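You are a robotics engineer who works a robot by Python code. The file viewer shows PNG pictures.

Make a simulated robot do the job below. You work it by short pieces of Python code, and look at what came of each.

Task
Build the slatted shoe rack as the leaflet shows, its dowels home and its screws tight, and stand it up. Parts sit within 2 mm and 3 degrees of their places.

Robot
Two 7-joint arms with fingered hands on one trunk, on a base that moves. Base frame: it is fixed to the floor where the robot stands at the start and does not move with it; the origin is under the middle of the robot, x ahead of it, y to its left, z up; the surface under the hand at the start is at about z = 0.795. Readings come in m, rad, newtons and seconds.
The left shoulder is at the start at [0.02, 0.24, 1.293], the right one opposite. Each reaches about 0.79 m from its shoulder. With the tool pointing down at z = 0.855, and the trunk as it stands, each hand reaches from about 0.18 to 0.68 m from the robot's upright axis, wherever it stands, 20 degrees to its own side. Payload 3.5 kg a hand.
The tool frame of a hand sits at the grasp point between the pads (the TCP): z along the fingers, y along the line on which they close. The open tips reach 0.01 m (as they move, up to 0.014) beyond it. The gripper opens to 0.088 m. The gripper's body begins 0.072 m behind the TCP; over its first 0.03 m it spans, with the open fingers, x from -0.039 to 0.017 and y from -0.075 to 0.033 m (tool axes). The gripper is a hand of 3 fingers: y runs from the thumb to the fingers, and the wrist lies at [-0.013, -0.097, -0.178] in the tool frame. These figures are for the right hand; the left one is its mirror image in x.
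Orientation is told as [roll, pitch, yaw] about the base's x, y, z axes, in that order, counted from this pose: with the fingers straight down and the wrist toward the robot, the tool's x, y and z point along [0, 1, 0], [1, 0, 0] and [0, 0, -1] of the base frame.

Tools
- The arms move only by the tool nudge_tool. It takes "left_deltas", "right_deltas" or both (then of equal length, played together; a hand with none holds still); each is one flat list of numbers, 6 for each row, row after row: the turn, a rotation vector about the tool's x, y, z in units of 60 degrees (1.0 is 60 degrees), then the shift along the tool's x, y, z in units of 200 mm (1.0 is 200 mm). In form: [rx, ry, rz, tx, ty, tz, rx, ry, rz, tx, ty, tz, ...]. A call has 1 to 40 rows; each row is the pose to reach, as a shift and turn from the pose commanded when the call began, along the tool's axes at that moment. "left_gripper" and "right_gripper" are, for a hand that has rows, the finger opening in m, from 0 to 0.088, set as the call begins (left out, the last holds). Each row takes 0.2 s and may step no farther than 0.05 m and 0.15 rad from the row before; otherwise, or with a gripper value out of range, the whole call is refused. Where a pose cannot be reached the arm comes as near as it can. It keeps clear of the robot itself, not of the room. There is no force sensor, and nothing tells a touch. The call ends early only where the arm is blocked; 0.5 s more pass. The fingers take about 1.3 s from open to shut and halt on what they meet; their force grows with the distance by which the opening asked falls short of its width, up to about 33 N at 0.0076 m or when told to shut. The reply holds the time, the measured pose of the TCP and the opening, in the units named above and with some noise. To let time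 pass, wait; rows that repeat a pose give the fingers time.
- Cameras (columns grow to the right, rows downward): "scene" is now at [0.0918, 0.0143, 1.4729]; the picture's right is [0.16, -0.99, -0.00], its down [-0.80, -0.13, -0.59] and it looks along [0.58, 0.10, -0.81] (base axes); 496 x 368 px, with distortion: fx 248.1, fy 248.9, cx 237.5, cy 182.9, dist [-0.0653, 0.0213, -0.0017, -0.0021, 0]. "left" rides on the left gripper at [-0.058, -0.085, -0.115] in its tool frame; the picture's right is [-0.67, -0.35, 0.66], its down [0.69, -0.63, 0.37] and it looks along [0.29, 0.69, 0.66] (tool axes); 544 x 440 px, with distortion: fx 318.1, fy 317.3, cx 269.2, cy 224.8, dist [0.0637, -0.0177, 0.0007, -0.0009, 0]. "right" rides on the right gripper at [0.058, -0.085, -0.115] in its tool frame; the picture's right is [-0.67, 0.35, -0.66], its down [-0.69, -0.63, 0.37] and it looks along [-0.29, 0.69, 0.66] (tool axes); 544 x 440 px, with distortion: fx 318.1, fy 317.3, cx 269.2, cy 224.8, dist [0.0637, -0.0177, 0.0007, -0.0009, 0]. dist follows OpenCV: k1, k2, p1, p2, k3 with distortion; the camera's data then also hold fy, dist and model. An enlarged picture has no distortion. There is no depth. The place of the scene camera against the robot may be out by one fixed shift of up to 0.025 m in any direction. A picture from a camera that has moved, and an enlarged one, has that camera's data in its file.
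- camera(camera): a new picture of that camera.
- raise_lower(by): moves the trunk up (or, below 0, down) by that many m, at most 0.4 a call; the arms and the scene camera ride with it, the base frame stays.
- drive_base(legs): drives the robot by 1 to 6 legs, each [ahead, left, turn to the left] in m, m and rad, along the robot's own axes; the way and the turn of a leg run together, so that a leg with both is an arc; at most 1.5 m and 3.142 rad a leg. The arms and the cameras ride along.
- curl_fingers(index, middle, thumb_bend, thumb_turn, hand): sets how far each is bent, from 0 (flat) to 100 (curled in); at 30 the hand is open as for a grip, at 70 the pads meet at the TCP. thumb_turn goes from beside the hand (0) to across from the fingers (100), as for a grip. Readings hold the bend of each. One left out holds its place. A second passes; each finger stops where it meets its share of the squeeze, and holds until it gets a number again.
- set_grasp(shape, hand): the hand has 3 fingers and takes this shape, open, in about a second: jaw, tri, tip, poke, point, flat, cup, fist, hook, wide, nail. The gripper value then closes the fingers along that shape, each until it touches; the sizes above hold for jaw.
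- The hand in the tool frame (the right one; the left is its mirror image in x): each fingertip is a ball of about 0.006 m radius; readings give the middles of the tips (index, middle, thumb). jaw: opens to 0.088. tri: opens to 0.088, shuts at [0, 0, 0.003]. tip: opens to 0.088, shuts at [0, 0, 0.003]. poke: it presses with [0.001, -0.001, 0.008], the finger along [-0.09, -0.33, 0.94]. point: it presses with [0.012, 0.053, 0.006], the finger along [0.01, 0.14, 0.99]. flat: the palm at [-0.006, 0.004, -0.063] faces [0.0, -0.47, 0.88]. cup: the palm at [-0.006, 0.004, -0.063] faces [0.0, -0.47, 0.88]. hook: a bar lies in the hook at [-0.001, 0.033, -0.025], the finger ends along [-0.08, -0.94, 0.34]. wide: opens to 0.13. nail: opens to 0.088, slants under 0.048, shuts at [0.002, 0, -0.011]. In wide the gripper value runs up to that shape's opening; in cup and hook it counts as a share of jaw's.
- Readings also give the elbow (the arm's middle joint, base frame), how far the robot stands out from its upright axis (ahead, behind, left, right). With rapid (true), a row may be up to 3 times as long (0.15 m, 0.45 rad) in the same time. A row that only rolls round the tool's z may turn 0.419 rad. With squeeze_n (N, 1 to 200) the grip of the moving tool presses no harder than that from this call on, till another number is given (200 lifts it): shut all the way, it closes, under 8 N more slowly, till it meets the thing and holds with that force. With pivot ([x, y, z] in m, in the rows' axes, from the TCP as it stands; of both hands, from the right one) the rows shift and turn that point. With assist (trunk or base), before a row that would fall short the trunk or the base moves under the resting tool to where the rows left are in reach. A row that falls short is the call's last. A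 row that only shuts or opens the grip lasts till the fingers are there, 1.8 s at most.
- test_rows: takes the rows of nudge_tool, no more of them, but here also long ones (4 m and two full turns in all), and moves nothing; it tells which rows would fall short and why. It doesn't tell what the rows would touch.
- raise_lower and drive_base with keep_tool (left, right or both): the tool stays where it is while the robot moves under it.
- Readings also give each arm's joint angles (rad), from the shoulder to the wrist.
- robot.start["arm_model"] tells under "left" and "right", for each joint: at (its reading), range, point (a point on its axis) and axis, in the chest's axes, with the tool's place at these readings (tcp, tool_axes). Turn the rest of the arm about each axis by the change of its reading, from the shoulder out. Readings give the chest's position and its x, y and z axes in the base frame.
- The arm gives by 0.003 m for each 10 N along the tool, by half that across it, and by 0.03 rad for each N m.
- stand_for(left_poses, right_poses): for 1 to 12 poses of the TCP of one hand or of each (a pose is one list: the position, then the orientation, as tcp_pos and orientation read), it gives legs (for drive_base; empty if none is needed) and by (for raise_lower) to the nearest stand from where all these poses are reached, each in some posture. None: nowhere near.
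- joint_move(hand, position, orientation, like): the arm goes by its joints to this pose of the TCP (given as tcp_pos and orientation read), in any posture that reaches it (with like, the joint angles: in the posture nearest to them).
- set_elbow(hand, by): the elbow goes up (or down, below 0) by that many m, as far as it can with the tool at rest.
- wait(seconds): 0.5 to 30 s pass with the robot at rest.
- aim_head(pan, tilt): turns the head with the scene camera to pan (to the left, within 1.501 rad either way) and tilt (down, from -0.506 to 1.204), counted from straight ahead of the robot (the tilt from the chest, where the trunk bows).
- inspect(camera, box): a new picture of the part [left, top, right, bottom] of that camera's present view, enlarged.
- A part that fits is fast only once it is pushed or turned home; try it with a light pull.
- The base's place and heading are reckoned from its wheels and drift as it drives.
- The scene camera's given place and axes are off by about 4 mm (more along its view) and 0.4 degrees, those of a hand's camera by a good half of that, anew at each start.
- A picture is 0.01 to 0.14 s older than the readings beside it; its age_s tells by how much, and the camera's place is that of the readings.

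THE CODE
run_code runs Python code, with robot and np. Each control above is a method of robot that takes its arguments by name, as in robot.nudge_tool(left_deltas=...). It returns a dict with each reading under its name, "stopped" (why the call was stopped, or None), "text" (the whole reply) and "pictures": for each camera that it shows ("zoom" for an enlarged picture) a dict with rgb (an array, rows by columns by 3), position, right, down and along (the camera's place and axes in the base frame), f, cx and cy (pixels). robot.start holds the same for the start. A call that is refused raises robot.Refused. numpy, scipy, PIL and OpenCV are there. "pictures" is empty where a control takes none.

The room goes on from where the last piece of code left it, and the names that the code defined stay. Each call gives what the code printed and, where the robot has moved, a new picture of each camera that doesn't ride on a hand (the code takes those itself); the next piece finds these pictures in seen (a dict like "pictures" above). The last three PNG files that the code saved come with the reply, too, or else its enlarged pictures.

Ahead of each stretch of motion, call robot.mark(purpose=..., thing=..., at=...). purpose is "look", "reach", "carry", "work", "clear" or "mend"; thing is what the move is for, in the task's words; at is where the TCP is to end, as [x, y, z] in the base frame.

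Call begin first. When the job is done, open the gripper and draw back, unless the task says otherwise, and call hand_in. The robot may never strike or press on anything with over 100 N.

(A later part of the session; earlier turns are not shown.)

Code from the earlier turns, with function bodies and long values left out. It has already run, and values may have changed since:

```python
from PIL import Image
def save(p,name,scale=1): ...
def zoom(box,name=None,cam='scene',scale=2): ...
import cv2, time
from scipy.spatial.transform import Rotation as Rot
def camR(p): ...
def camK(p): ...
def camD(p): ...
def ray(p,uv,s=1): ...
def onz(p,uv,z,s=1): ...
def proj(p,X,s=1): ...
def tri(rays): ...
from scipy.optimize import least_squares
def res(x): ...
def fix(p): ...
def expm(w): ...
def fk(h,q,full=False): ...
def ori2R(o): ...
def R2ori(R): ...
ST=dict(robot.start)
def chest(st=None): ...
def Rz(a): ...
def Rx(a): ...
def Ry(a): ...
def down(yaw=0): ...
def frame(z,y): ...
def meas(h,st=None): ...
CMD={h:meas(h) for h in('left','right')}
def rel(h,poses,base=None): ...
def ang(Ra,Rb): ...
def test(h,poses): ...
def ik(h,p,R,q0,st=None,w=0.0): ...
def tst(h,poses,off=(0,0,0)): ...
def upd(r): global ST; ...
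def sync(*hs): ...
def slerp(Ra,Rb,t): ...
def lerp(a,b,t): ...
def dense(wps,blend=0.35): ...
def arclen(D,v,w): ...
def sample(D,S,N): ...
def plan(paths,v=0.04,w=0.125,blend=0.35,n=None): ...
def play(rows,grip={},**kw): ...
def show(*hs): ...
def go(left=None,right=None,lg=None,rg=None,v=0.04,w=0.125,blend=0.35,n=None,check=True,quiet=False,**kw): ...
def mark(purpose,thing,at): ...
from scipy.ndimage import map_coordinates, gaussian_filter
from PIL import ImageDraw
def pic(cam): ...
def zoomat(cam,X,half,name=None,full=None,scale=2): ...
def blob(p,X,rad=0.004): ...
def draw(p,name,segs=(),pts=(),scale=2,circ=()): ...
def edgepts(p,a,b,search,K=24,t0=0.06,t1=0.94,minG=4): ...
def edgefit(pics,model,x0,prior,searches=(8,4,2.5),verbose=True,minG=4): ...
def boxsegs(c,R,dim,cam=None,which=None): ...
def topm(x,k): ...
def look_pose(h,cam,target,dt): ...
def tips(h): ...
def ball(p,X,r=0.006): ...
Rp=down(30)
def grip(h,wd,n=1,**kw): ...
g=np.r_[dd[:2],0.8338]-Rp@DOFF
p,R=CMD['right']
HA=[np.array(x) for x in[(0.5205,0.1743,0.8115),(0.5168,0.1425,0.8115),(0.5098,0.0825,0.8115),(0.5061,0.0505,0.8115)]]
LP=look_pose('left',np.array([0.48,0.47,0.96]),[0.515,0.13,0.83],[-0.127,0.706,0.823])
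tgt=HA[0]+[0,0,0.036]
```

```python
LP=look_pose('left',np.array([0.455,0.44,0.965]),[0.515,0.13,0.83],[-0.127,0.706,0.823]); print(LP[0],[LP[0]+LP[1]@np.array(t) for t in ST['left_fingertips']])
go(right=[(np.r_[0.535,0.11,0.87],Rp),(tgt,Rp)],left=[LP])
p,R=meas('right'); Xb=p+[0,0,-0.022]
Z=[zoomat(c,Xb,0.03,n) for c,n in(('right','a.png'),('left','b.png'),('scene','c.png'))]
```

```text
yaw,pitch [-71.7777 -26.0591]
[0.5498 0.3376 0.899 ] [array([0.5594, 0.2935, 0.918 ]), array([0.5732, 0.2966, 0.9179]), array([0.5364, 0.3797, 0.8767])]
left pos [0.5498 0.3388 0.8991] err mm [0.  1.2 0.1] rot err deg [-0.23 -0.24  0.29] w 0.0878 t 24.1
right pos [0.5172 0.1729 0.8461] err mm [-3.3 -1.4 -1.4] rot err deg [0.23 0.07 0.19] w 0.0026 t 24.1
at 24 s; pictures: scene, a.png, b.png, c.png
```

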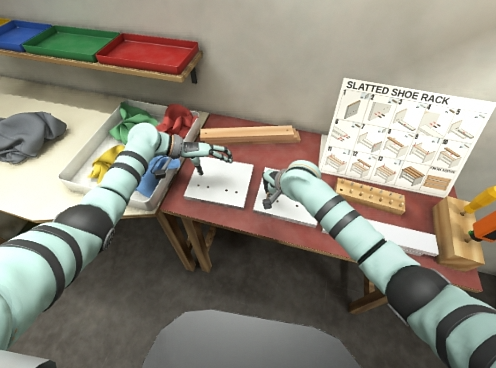

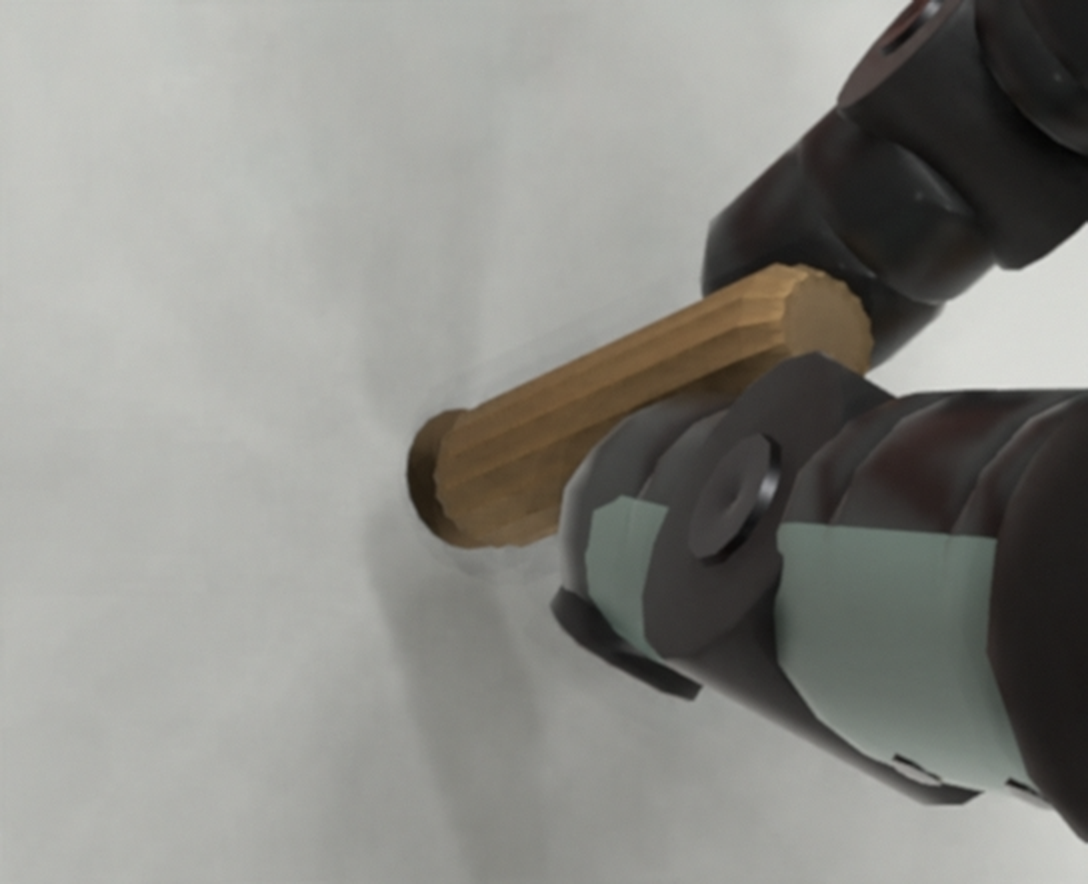

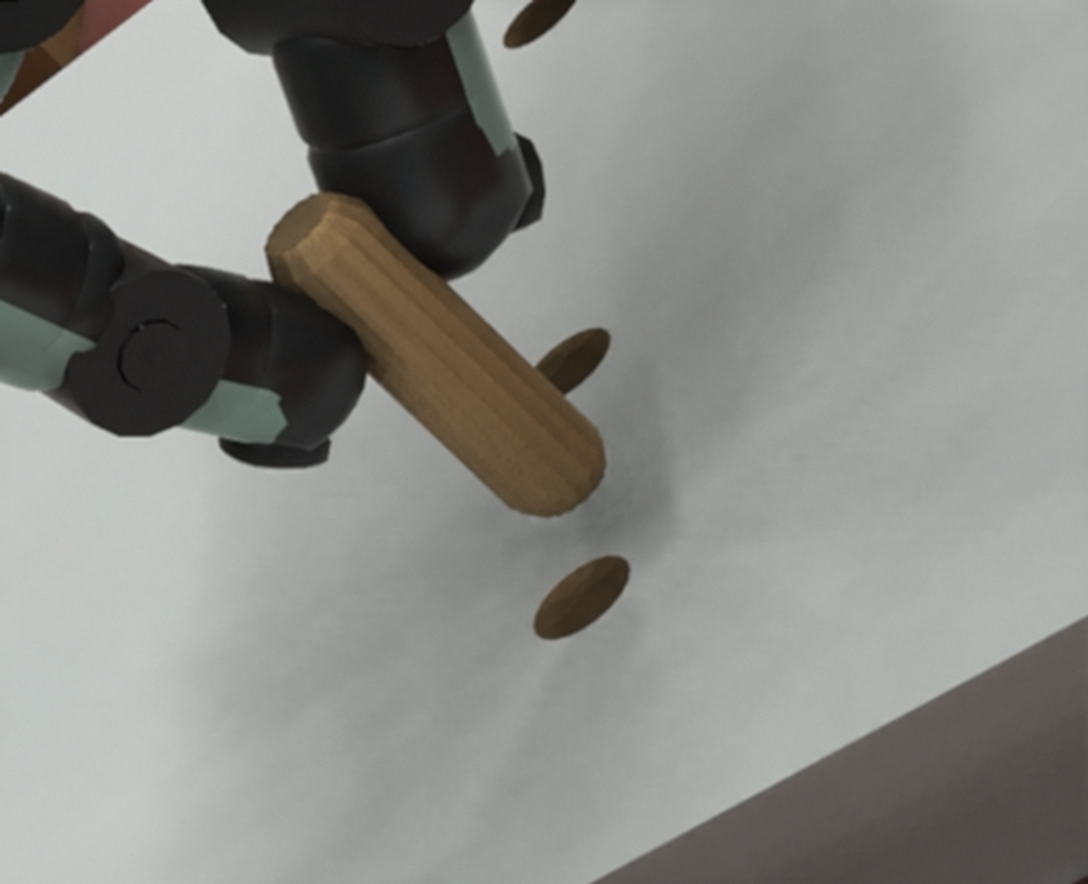

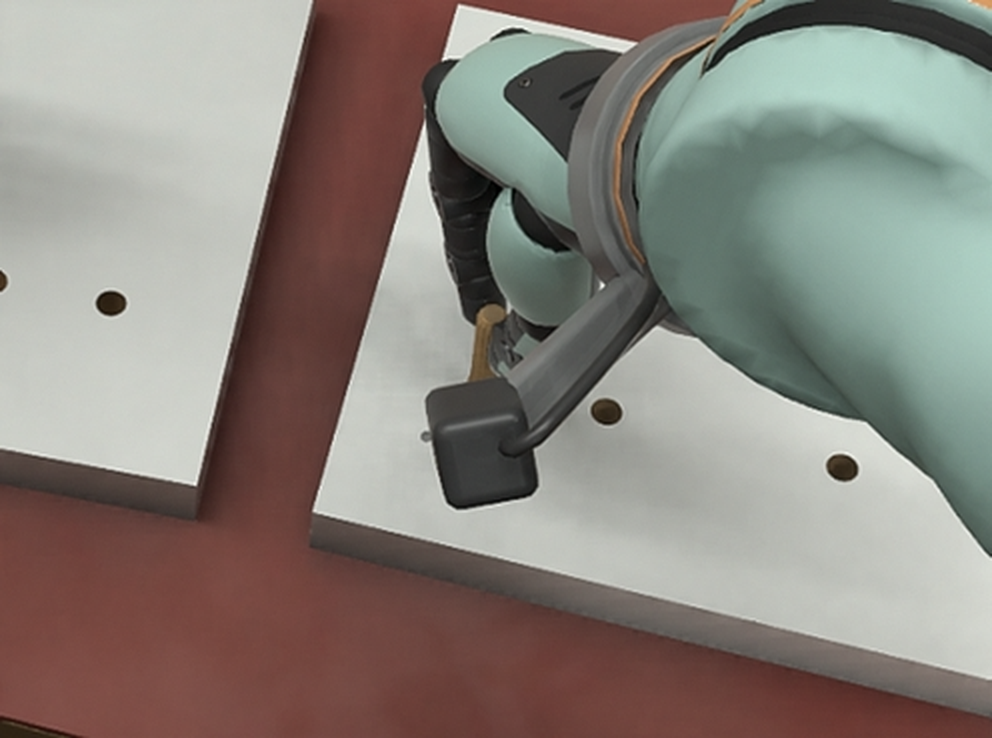

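```python
def basis(n):
    n=np.array(n,float);n=n/np.linalg.norm(n);e1=np.cross(n,[0.1,1,0.03]) if abs(n[1])<0.9 else np.cross(n,[1,0,0]);e1/=np.linalg.norm(e1);return e1,np.cross(n,e1),n
TH=np.linspace(0,2*np.pi,48,endpoint=False)[:,None]
def ring(c,n,r):
    e1,e2,_=basis(n); return np.array(c)+r*(np.cos(TH)*e1+np.sin(TH)*e2)
def hull2(p,P):
    U=proj(p,P); idx=cv2.convexHull(U.astype(np.float32),returnPoints=False).ravel(); H=U[idx]
    if np.sum(H[:,0]*np.roll(H[:,1],-1)-H[:,1]*np.roll(H[:,0],-1))<0: H=H[::-1]
    return H
def hsd(H,Q):
    E=np.roll(H,-1,0)-H; L=np.linalg.norm(E,axis=1); k=L>1e-6; N=np.c_[E[k,1],-E[k,0]]/L[k,None]
    return (Q@N.T-(N*H[k]).sum(1)).max(1)
def hedges(p,H,search,step=4,minG=2.0,pol=None,mask=None):
    img=p.setdefault('_g',gaussian_filter(p['rgb'].astype(float),(0.8,0.8,0))); h,w=img.shape[:2]
    C=np.vstack([H,H[:1]]); S=np.r_[0,np.cumsum(np.linalg.norm(np.diff(C,axis=0),axis=1))]; step=min(step,S[-1]/24); ss=np.arange(0,S[-1],step)
    f=lambda s:np.c_[np.interp(s%S[-1],S,C[:,0]),np.interp(s%S[-1],S,C[:,1])]
    U=f(ss);T=f(ss+1.5)-f(ss-1.5);T/=np.linalg.norm(T,axis=1)[:,None];N=np.c_[T[:,1],-T[:,0]]
    s=np.arange(-search,search+.01,0.25); out=[]
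    for u,n,t in zip(U,N,T):
        if not(2<u[0]<w-3 and 2<u[1]<h-3): continue
        Q=u+s[:,None,None]*n+np.array([-1,0,1.])[None,:,None]*t
        pr=np.stack([map_coordinates(img[...,c],[Q[...,1],Q[...,0]],order=1,mode='nearest').mean(1) for c in range(3)],1)
        g=np.gradient(gaussian_filter(pr,(2,0)),0.25,axis=0)
        G=np.linalg.norm(g,axis=1) if pol is None else g@np.array(pol,float)
        i=np.argmax(G*(1-0.3*(s/search)**2))
        if G[i]<minG or i<2 or i>len(s)-3: continue
        q=u+s[i]*n
        if mask is None or mask(q,n): out.append(q)
    return np.array(out).reshape(-1,2)
def hullfit(pics,model,x0,prior,searches=(16,8,4,2.5),pol=None,mask=None,minG=2.0,verbose=True):
    """model(x,k) -> list of point clouds whose convex outlines are seen in picture k"""
    x=np.array(x0,float);x0=x.copy();prior=np.array(prior,float)
    for se in searches:
        obs=[[hedges(p,hull2(p,P),se,pol=pol,minG=minG,mask=(None if mask is None else (lambda q,n,k=k:mask(k,q,n)))) for P in model(x,k)] for k,p in enumerate(pics)]
        def f(x): return np.concatenate([hsd(hull2(p,P),Q) for k,p in enumerate(pics) for P,Q in zip(model(x,k),obs[k]) if len(Q)]+[(x-x0)/prior*0.5])
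        x=least_squares(lambda y:f(x0+y*prior),(x-x0)/prior,loss='cauchy',f_scale=max(0.5,se/6),diff_step=None).x*prior+x0
    if verbose:
        print('  inliers',[[ (int((np.abs(hsd(hull2(p,P),Q))<1).sum()),len(Q)) for P,Q in zip(model(x,k),obs[k]) if len(Q)] for k,p in enumerate(pics)])
    return x
def drawh(p,name,clouds,scale=2,pts=(),segs=()):
    im=draw(p,None,pts=pts,segs=segs,scale=scale); d=ImageDraw.Draw(im)
    for P in clouds:
        H=(hull2(p,P)+0.5)*scale-0.5; d.line([tuple(u) for u in np.vstack([H,H[:1]])],fill=(0,255,255),width=1)
    if name: im.save(name)
    return im
def montage(ims,name,h=620):
    ims=[i.resize((int(i.width*h/i.height),h),Image.LANCZOS) if i.height!=h else i for i in ims]
    M=Image.new('RGB',(sum(i.width for i in ims),h)); x=0
    for i in ims: M.paste(i,(x,0)); x+=i.width
    M.save(name)
def dowel(b,a,L=0.030,r=0.004,c=0.0015,r0=0.0028):
    a=np.array(a,float);a=a/np.linalg.norm(a); b=np.array(b)
    return np.vstack([ring(b,a,r0),ring(b+a*c,a,r),ring(b+a*(L-c),a,r),ring(b+a*L,a,r0)])
def rgb_at(p,q):
    img=p['_g']; return img[int(np.clip(round(q[1]),0,img.shape[0]-1)),int(np.clip(round(q[0]),0,img.shape[1]-1))]
def shifted(p,d):
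    q=dict(p); q['position']=p['position']+d; return q
def fithole(p,H,r=0.0042,n=(0,0,1),searches=(20,8,3),sig=0.004,rs=1e-6):
    e1,e2,n=basis(n)
    m=lambda x,k:[ring(H+x[0]*e1+x[1]*e2,n,x[2])]
    def mk(k,q,nn):
        i=rgb_at(p,q-3.5*nn);o=rgb_at(p,q+3.5*nn); return i.mean()<0.5*o.mean() and i.mean()<75
    x=hullfit([p],m,[0,0,r],[sig,sig,rs],searches=searches,pol=[.58,.58,.58],mask=mk)
    return H+x[0]*e1+x[1]*e2,x[2]
hs=[fithole(p,HA[0],rs=1e-6 if k==0 else 3e-4) for k,p in enumerate(Z[:2])]; print(hs)
ZZ=[shifted(p,HA[0]-h[0]) for p,h in zip(Z[:2],hs)]
b0,_=tri([ray(ZZ[0],(487,485),2),ray(ZZ[1],(563,478),2)]); t0,_=tri([ray(ZZ[0],(826,323),2),ray(ZZ[1],(297,225),2)]); print(b0,t0,np.linalg.norm(t0-b0))
a0=(t0-b0)/(t0-b0)[2]
m=lambda x,k:[dowel(x[:3],[x[3],x[4],1],*x[5:])]
x=hullfit(ZZ,m,np.r_[b0,a0[:2],0.03,0.004,0.0015,0.0028],[.002,.002,.002,.1,.1,.002,.0003,.0005,.0005],searches=(8,4,2.5)); print(x*1000)
for p,n in zip(ZZ,'ab'): drawh(p,n+'.png',m(x,0)+[ring(HA[0],[0,0,1],hs[1][1])])
```

```text
inliers [[(23, 23)]]
  inliers [[(34, 34)]]
[(array([0.5207, 0.1724, 0.8115]), np.float64(0.0041999718323340535)), (array([0.5235, 0.1716, 0.8115]), np.float64(0.004011862972146121))]
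[0.5155 0.174  0.8204] [0.5163 0.1754 0.8501] 0.029742901533418978
  inliers [[(95, 116)], [(100, 114)]]
[515.4903 174.136  819.6804  26.6047  28.5761  30.1817   4.0235   1.8914   2.9725]
at 24 s; pictures: a.png, b.png
```

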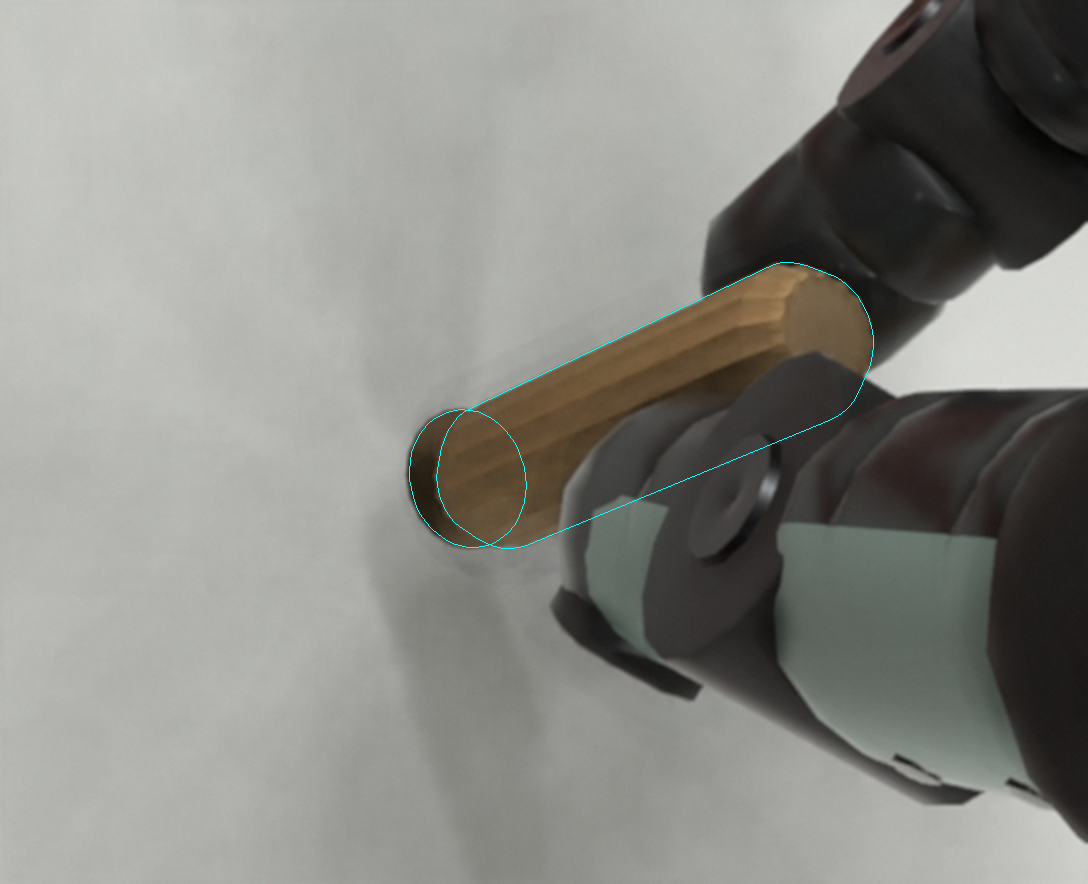

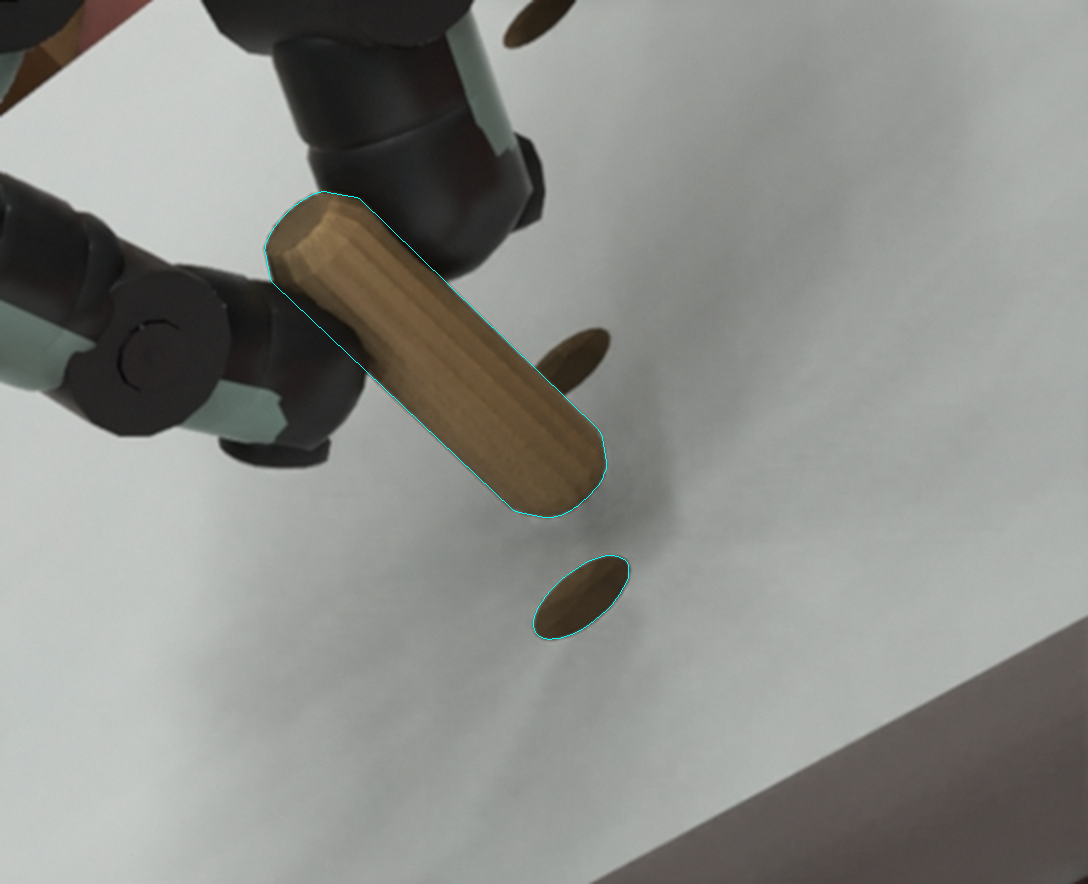

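```python
DW=dict(L=0.030,r=0.004,c=0.0019,r0=0.003)
def rot_to(a,b):
    a=np.array(a,float)/np.linalg.norm(a);b=np.array(b,float)/np.linalg.norm(b);v=np.cross(a,b);s=np.linalg.norm(v)
    return np.eye(3) if s<1e-9 else expm(v/s*np.arctan2(s,a@b))
def shift_about(h,piv,d,dR=np.eye(3)):
    """command pose after moving the held point piv (measured frame) by d and turning by dR about it"""
    pm,Rm=meas(h); pc,Rc=CMD[h]; return (pc+np.array(d)+(dR-np.eye(3))@(pm-piv),dR@Rc)
HOFF={}
def meas_dowel(H,b,a,searches=(14,7,3,2),name='a.png',cams=('right','left'),holefit=True):
    Z=[zoomat(c,H+[0,0,0.012],0.03) for c in cams]
    ZZ=[]
    for p in Z:
        q=shifted(p,HOFF.get(p['cam'],np.zeros(3)))
        if holefit:
            def mk(k,u,nn,q=q):
                i=rgb_at(q,u-3.5*nn);o=rgb_at(q,u+3.5*nn); return i.mean()<0.5*o.mean() and i.mean()<75 and hsd(hull2(q,dowel(b,a,**DW)),u[None])[0]>3
            try:
                m=lambda x,k:[ring(H+[x[0],x[1],0],[0,0,1],0.00405)]
                x=hullfit([q],m,[0,0],[.002,.002],searches=(16,6,2.5),pol=[.58,.58,.58],mask=mk); print('  hole shift',p['cam'],x*1000)
                HOFF[p['cam']]=HOFF.get(p['cam'],np.zeros(3))-np.r_[x,0]; q=shifted(p,HOFF[p['cam']])
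            except Exception as e: print('no hole',e)
        ZZ.append(q)
    m=lambda x,k:[dowel(x[:3],[x[3],x[4],1],**DW)]
    x=hullfit(ZZ,m,np.r_[b,np.array(a[:2])/a[2]],[.002,.002,.002,.1,.1],searches=searches)
    print('tip - hole mm',np.round((x[:3]-H)*1000,2),'tilt deg',np.round(np.degrees(x[3:]),1))
    montage([drawh(q,None,m(x,0)+[ring(H,[0,0,1],0.00405)],scale=1.5) for q in ZZ],name,h=660)
    return x[:3],np.r_[x[3:],1]
HOFF={'right':HA[0]-hs[0][0],'left':HA[0]-hs[1][0]}
b,a=x[:3],np.r_[x[3:5],1]
nb=HA[0]+[0,0,0.003]
go(right=[shift_about('right',b,nb-b,rot_to(a,[0,0,1]))],n=3)
b,a=meas_dowel(HA[0],nb,[0,0,1])
```

```text
right pos [0.5209 0.1731 0.8428] err mm [-3.9 -0.6  0.5] rot err deg [0.09 0.14 0.16] w 0.0026 t 25.1
  inliers [[(25, 25)]]
  hole shift right [1.0261 0.7427]
  inliers [[(24, 24)]]
  hole shift left [-0.0192  0.0223]
  inliers [[(108, 111)], [(104, 112)]]
tip - hole mm [0.36 0.45 3.96] tilt deg [0.2 0. ]
at 25 s; pictures: scene, a.png
```

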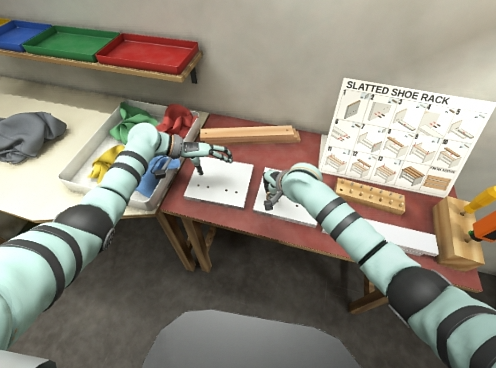

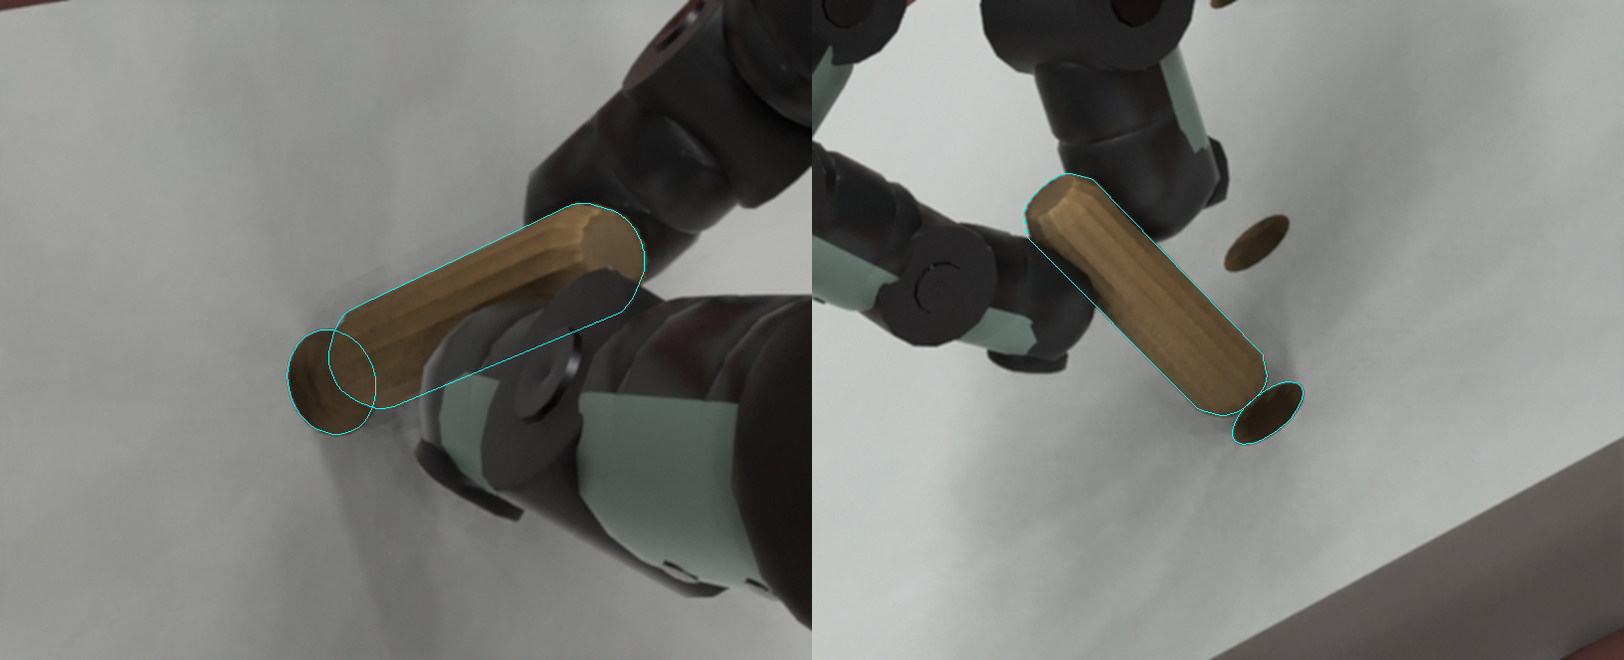

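```python
pc,Rc=CMD['right']; d=HA[0]-b
mark('work','dowel',meas('right')[0]+[0,0,-0.014])
rows=[(pc+[d[0],d[1],z],Rc) for z in(-0.0015,-0.004,-0.007,-0.010,-0.0125,-0.014)]
play({'right':rows}); show('right')
def meas_top(H,t,name='a.png',cams=('left',),a=(0,0,1)):
    Z=[shifted(zoomat(c,H+[0,0,0.012],0.03),HOFF.get(c,0)) for c in cams]
    m=lambda x,k:[dowel(H+[x[0],x[1],x[2]-0.03],[x[3],x[4],1],**DW)]
    mk=lambda k,u,n: hsd(hull2(Z[k],np.vstack([ring(H,[0,0,1],0.005),ring(H-[0,0,0.04],[0,0,1],0.005)])),u[None])[0]>0
    x=hullfit(Z,m,[0,0,t,0,0],[1e-4,1e-4,.004,.01,.01],searches=(24,10,4,2),mask=mk)
    print('top above face mm',np.round(x[2]*1000,2),x[[0,1,3,4]])
    montage([drawh(q,None,m(x,0)+[ring(H,[0,0,1],0.00405)],scale=1.5) for q in Z],name,h=660); return x[2]
meas_top(HA[0],0.021); zoomat('right',HA[0]+[0,0,0.01],0.03,'b.png');
```

```text
right pos [0.5212 0.1713 0.8287] err mm [-3.2 -2.   0.4] rot err deg [0.09 0.14 0.16] w 0.0016 t 26.7
  inliers [[(77, 84)]]
top above face mm 22.7 [-0.0031  0.0001 -0.0099  0.0298]
at 27 s; pictures: scene, a.png, b.png
```

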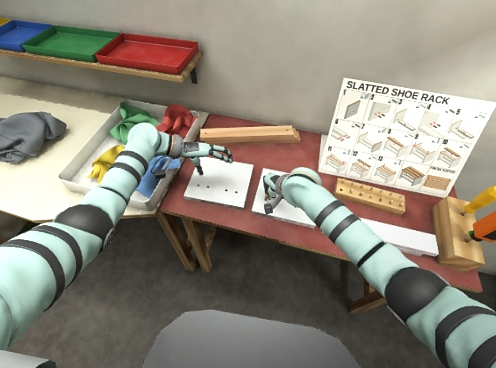

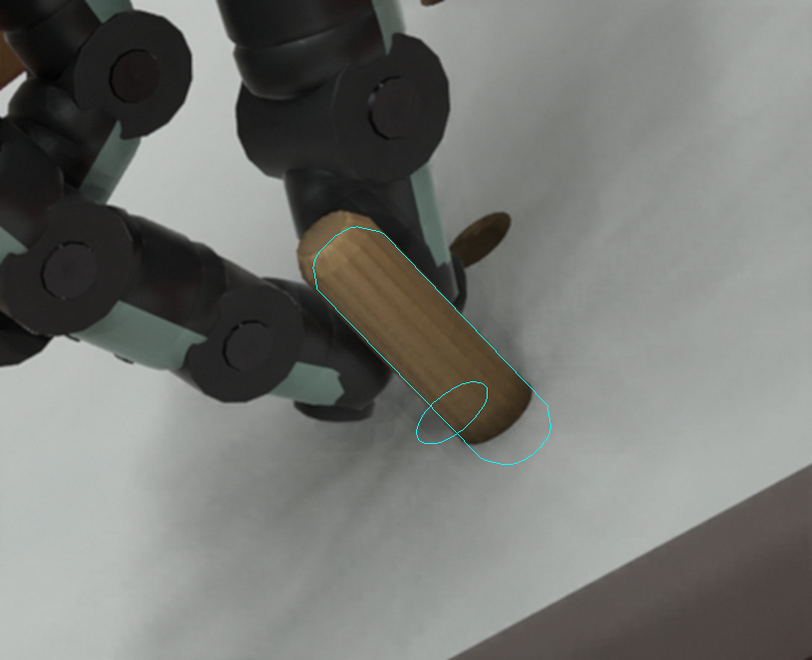

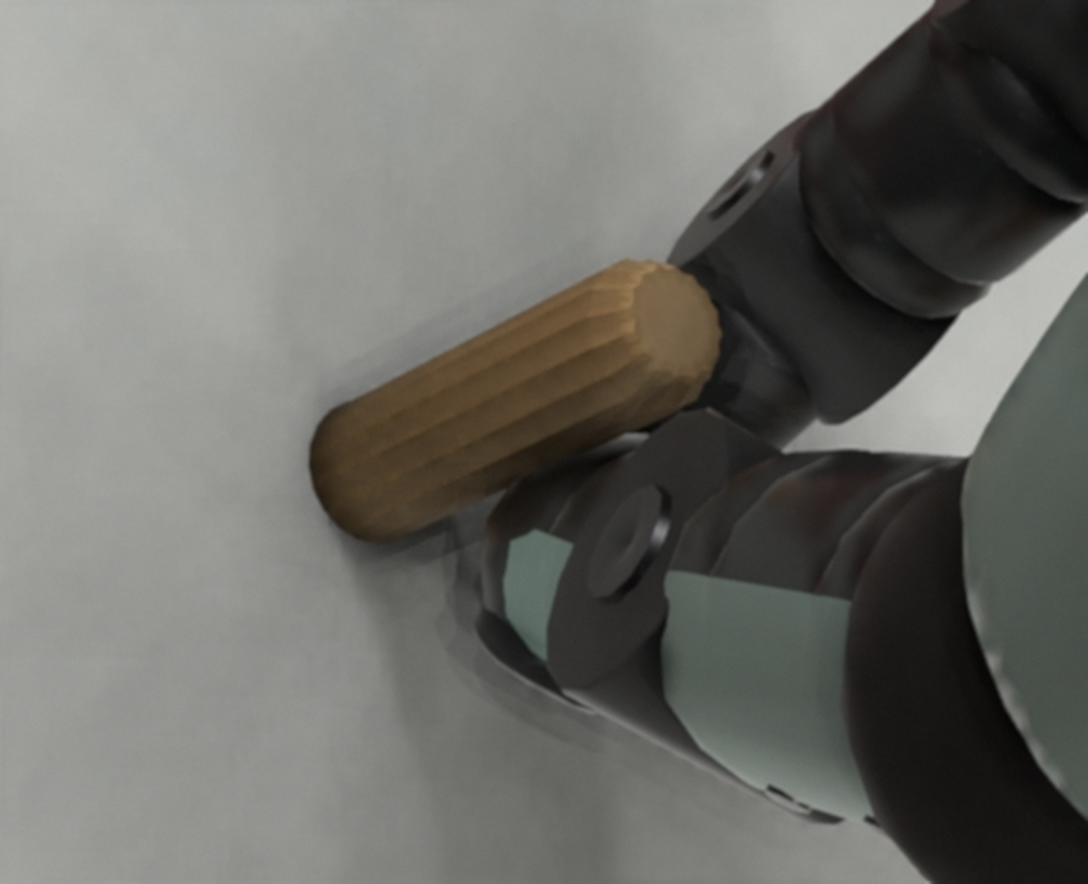

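```python
ZZ=[shifted(zoomat(c,HA[0]+[0,0,0.012],0.03),HOFF[c]) for c in('right','left')]
m=lambda x,k:[dowel(x[:3],[x[3],x[4],1],**DW)]
t0,e=tri([ray(ZZ[0],(675,320),2),ray(ZZ[1],(327*2/1.5,238*2/1.5),2)]); print(t0,e)
x=hullfit(ZZ,m,np.r_[t0-[0,0,0.03],0,0],[.002,.002,.002,.05,.05],searches=(8,4,2)); print(x)
montage([drawh(q,None,m(x,0),scale=1.5) for q in ZZ],'a.png',h=660)
top=x[:3]+0.03*np.r_[x[3:],1]; print('top',top, 'tcp',meas('right')[0]+HOFF['right'])
```

```text
[0.5168 0.1785 0.8384] [0.0006391957101975767, 0.0006391957101976006]
  inliers [[(119, 132)], [(103, 110)]]
[ 0.5167  0.1784  0.8078 -0.0124  0.0027]
top [0.5163 0.1784 0.8378] tcp [0.52   0.1725 0.8287]
at 27 s; pictures: a.png
```

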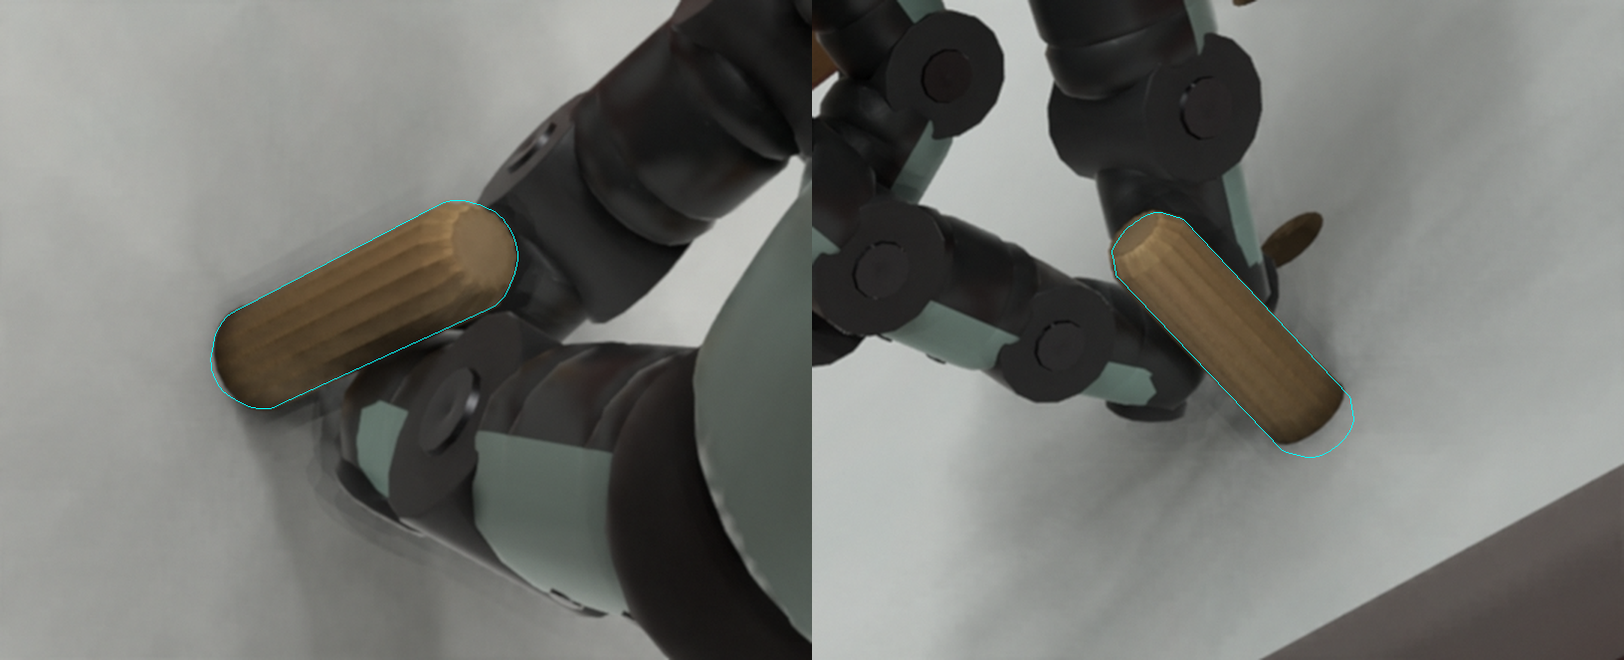

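```python
MOUNT={}
for h in('left','right'):
    f=robot.camera(camera=h)['pictures'][h]; p,R=meas(h); MOUNT[h]=(R.T@(f['position']-p),R.T@camR(f)); print(h,MOUNT[h])
def repose(q,h,pose=None):
    p,R=pose or CMD[h]; q=dict(q); q['position']=p+R@MOUNT[h][0]; C=R@MOUNT[h][1]; q['right'],q['down'],q['along']=C.T; return q
def soft(h,g=0.5):
    p,R=meas(h); CMD[h]=(CMD[h][0]+g*(p-CMD[h][0]),slerp(CMD[h][1],R,g))
pc,Rc=CMD['right']; CMD['right']=(pc+np.array([-3.5,-1.3,-0.2])/1000,Rot.from_rotvec(np.radians([0.13,0.12,0.17])).as_matrix()@Rc)
soft('left',0.7)
IDX=np.array([-0.0005,0.015,0.009])
topv=np.array([0.5163,0.1784,0.8378])-np.array([-0.0008,0.0012,0])
pc,Rc=CMD['right']; tg=topv-Rp@IDX+[0,0,0.003]
mark('reach','dowel',tg)
go(right=[(pc+[0,0,0.004],Rc),(pc+[0,0,0.026],Rp),(tg+[0,0,0.003],Rp),(tg,Rp)],rg=0.02,v=0.012)
Z=[zoomat(c,topv,0.03) for c in('right','left')]
montage([draw(q,None,pts=[CMD['right'][0]+Rp@IDX],scale=1.5) for q in (repose(Z[0],'right'),shifted(Z[1],HOFF['left']))],'a.png',h=660)
```

```text
left (array([-0.0562, -0.0828, -0.1148]), array([[-0.6711,  0.685 ,  0.2836],
       [-0.3488, -0.6292,  0.6946],
       [ 0.6542,  0.3672,  0.6612]]))
right (array([ 0.0578, -0.0839, -0.1131]), array([[-0.6692, -0.6862, -0.285 ],
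       [ 0.3472, -0.6279,  0.6965],
       [-0.657 ,  0.3672,  0.6585]]))
right pos [0.5052 0.1722 0.8488] err mm [ 1.3  2.1 -1. ] rot err deg [ 0.01 -0.13  0.31] w 0.0174 t 28.2
at 28 s; pictures: scene, a.png
```

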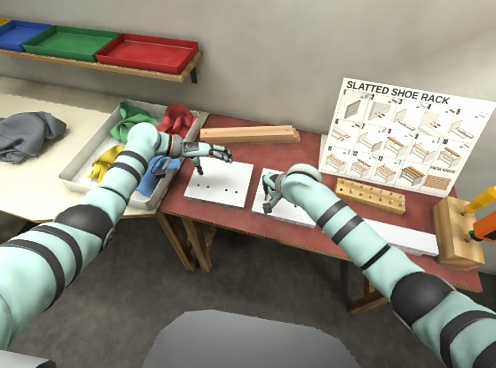

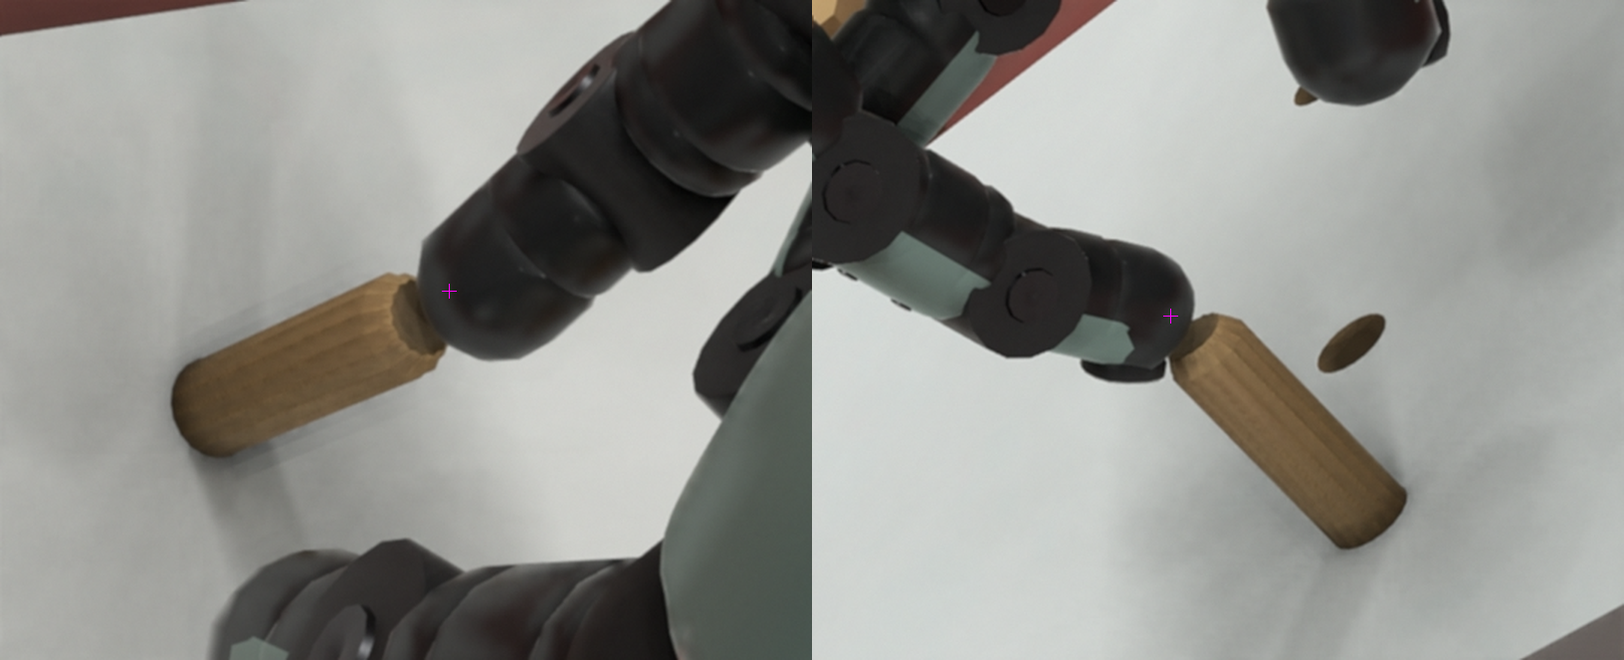

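```python
ZZ=[repose(Z[0],'right'),shifted(Z[1],HOFF['left'])]
bc,e1=tri([ray(ZZ[0],(490,291),1.5),ray(ZZ[1],(327,309),1.5)]); tp,e2=tri([ray(ZZ[0],(419,314),1.5),ray(ZZ[1],(382,337),1.5)])
print(bc,e1,tp,e2,(bc-tp)*1000); print('ball in tool',Rp.T@(bc-CMD['right'][0]))
print(ST['text'])
for h in('left','right'):
    f=robot.camera(camera=h)['pictures'][h]; p,R=meas(h); print(h,R.T@(f['position']-p))
```

```text
[0.5189 0.1762 0.843 ] [0.00019083515701447714, 0.00019083515701414513] [0.5169 0.1767 0.8374] [0.0002648154096127683, 0.00026481540961261954] [ 2.0207 -0.5433  5.6273]
ball in tool [-0.0023  0.016   0.0068]
clock: 28.2
left_tcp_pos: [0.5499, 0.3389, 0.899]
left_orientation: [0.003, -0.46, -1.249]
left_grip_width: 0.0878
left_shape: jaw
left_bend: [30.0, 30.0, 30.0, 97.0]
left_fingertips: [[-0.0046, 0.0487, 0.0027], [0.0094, 0.0499, 0.0034], [0.0005, -0.0495, 0.0007]]
left_joint angles: [0.649, 0.332, -0.035, 0.812, 1.902, -1.487, -1.129]
left_elbow: [0.2273, 0.4792, 1.0841]
right_tcp_pos: [0.5052, 0.1722, 0.8488]
right_orientation: [-0.001, -0.002, 0.529]
right_grip_width: 0.0174
right_shape: tip
right_bend: [60.0, 93.0, 62.0, 100.0]
right_fingertips: [[-0.0004, 0.0159, 0.0037], [-0.0071, -0.0031, -0.0387], [0.0003, -0.0162, 0.0035]]
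right_joint angles: [0.613, 0.152, -0.717, 1.241, 0.616, -1.108, 0.611]
right_elbow: [0.2117, -0.0806, 1.055]
right joints allow a turn about the tool's z of: [0.698, -1.222]
trunk travel left (down, up): [-0.367, 0.088]
robot x, y, heading: [0.0003, 0.1664, 0.005]
stands out: [0.584, 0.23, 0.38, 0.321]
chest position: [-0.02, 0.1669, 1.2921]
chest axes: [[0.9997, 0.003, -0.0244], [-0.003, 1.0, -0.0007], [0.0244, 0.0008, 0.9997]]
head pan, tilt: [0.161, 0.918]
left [-0.0562 -0.0827 -0.1148]
right [ 0.0574 -0.0836 -0.1157]
at 28 s; pictures: none, as the robot has not moved
```

```python
MOUNT['right']=(np.array([0.0576,-0.0835,-0.1143]),MOUNT['right'][1])
pc,Rc=CMD['right']; o=np.array([-0.002,0.0005,0])
mark('work','dowel',pc+o+[0,0,-0.010])
play({'right':[(pc+o+[0,0,z],Rc) for z in(0.0008,0.0,-0.002,-0.004,-0.006,-0.008,-0.010)]}); show('right'); print(ST['right_fingertips'])
Z=[zoomat(c,topv,0.03) for c in('right','left')]
montage([draw(q,None,pts=[np.array([0.5163,0.1784,0.8115+z]) for z in(0,0.018,0.0263)],scale=1.5) for q in (repose(Z[0],'right'),shifted(Z[1],HOFF['left']))],'a.png',h=660)
```

```text
right pos [0.5033 0.1726 0.8461] err mm [1.4 2.  6.3] rot err deg [ 0.29 -0.5   0.25] w 0.0193 t 29.9
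[[-0.0003, 0.0151, 0.0032], [-0.0071, -0.0031, -0.0387], [-0.0002, -0.0163, 0.0029]]
at 30 s; pictures: scene, a.png
```

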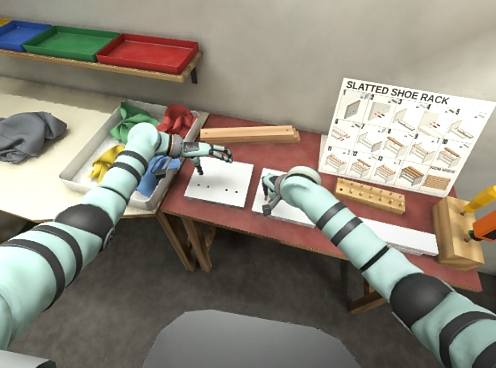

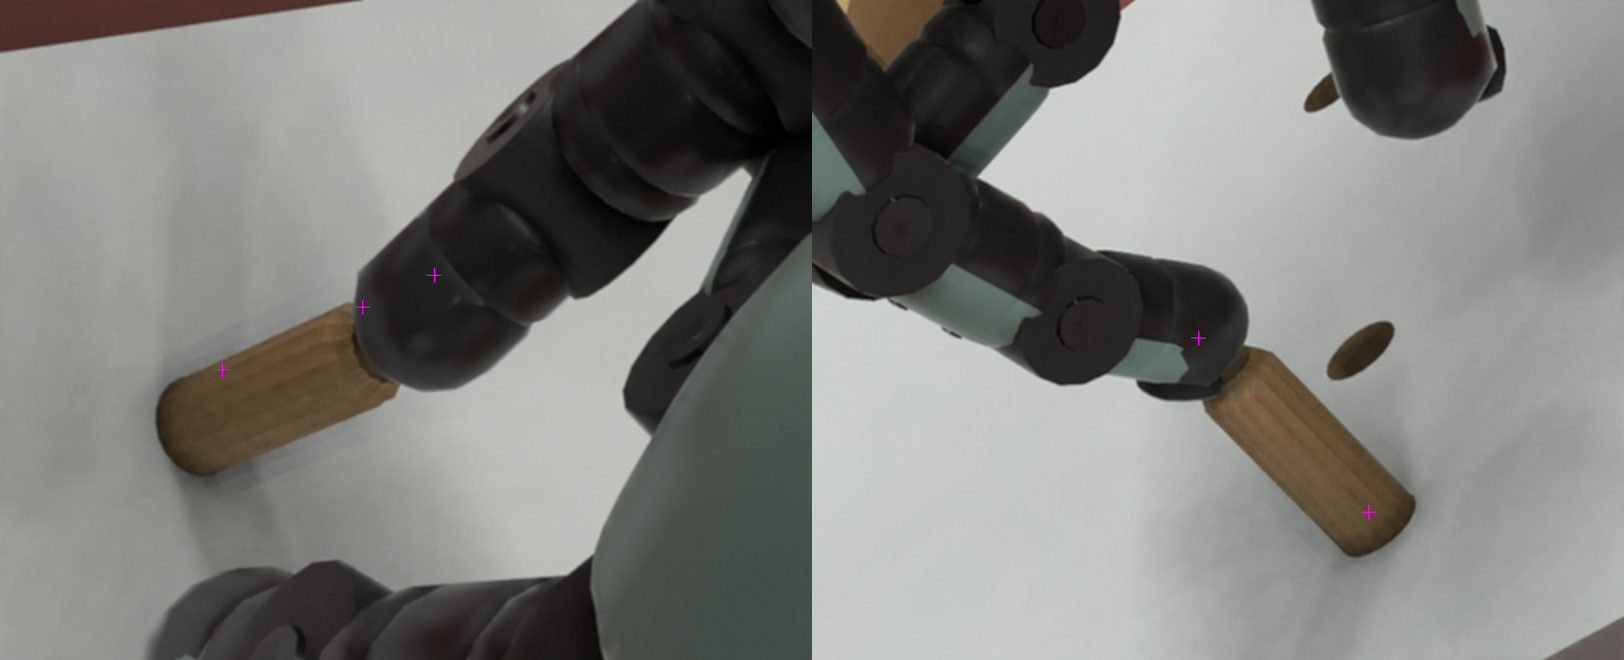

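```python
def stub(B,h,a=(0,0,1)):
    a=np.array(a,float);a/=np.linalg.norm(a); return np.vstack([ring(B,a,0.004),ring(B+a*(h-0.0019),a,0.004),ring(B+a*h,a,0.003)])
def meas_stub(B,h,name='a.png',cam='left',searches=(14,6,3,2),half=0.03):
    q=zoomat(cam,B+[0,0,0.012],half); q=shifted(q,HOFF.get(cam,0))
    m=lambda x,k:[stub(B+[x[0],x[1],0],x[2])]
    def mk(k,u,n):
        i=rgb_at(q,u-2.5*n); return i[0]-i[2]>0.22*i[0]
    x=hullfit([q],m,[0,0,h],[.001,.001,.004],searches=searches,mask=mk)
    print('base',B+[x[0],x[1],0],'stands out mm',round(x[2]*1000,2))
    if name: drawh(q,name,m(x,0),scale=1.5)
    return B+[x[0],x[1],0],x[2]
B0,hh=meas_stub(np.array([0.5165,0.1786,0.8115]),0.023)
pc,Rc=CMD['right']
play({'right':[(pc+[0,0,z],Rc) for z in(-0.002,-0.004,-0.006,-0.008)]}); show('right'); print(ST['right_fingertips'])
B0,hh=meas_stub(B0,hh-0.003,'b.png')
```

```text
inliers [[(92, 92)]]
base [0.5158 0.1813 0.8115] stands out mm 23.2
right pos [0.5035 0.173  0.8424] err mm [ 1.6  2.4 10.6] rot err deg [ 0.64 -0.88  0.14] w 0.0206 t 30.9
[[-0.0003, 0.0151, 0.0032], [-0.0071, -0.0031, -0.0387], [-0.0002, -0.0163, 0.0029]]
  inliers [[(81, 81)]]
base [0.5158 0.1813 0.8115] stands out mm 19.64
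at 31 s; pictures: scene, a.png, b.png
```

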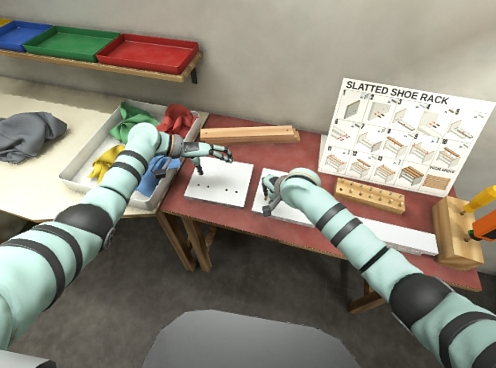

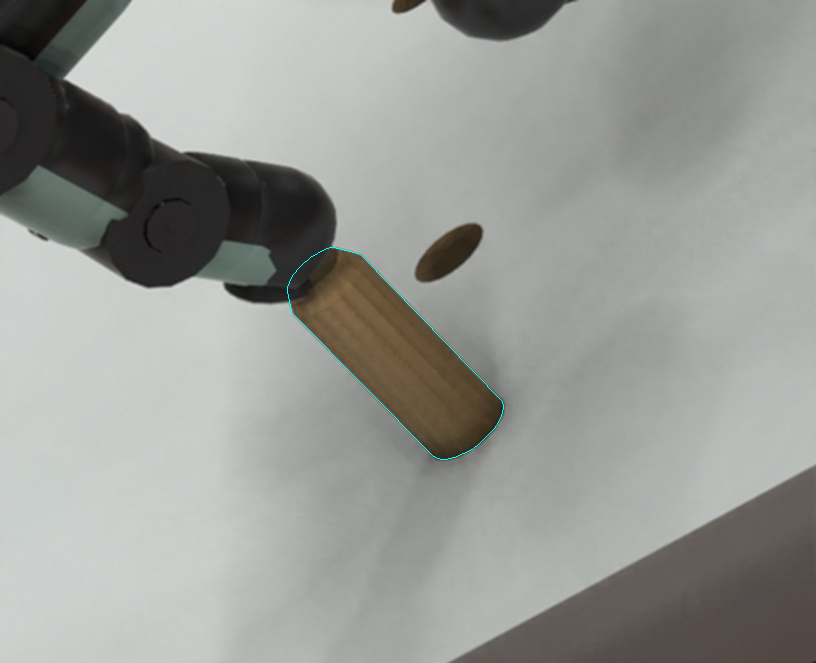

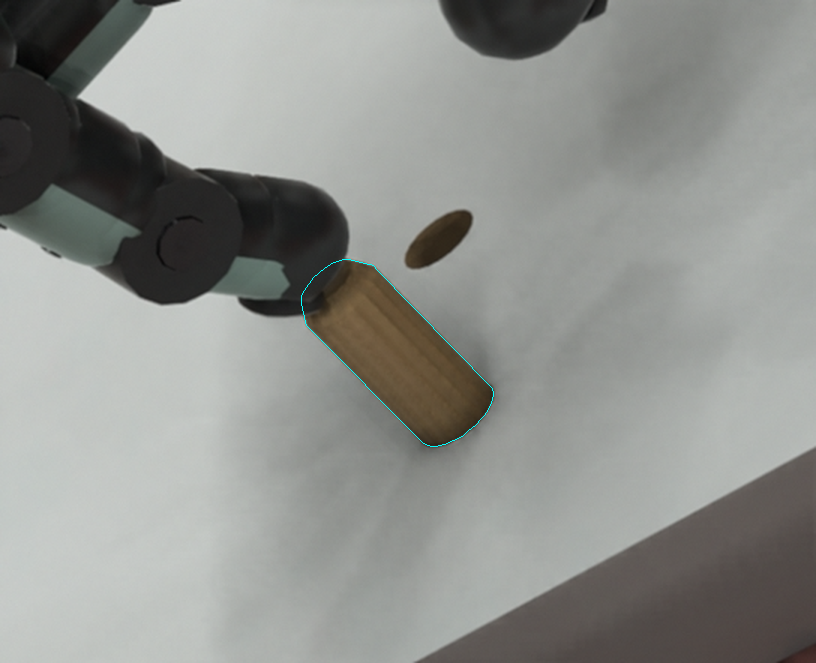

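```python
pc,Rc=CMD['right']
play({'right':[(pc+[0,0,z],Rc) for z in(-0.002,-0.004,-0.005)]}); show('right'); print(ST['right_fingertips'])
B0,hh=meas_stub(B0,hh-0.001,'b.png')
```

```text
right pos [0.5043 0.173  0.8404] err mm [ 2.4  2.4 13.6] rot err deg [ 0.92 -1.12  0.14] w 0.0154 t 31.9
[[0.0002, 0.0141, 0.0041], [-0.0071, -0.0031, -0.0387], [-0.0002, -0.0163, 0.0029]]
  inliers [[(75, 75)]]
base [0.515  0.1823 0.8115] stands out mm 17.87
at 32 s; pictures: scene, b.png
```

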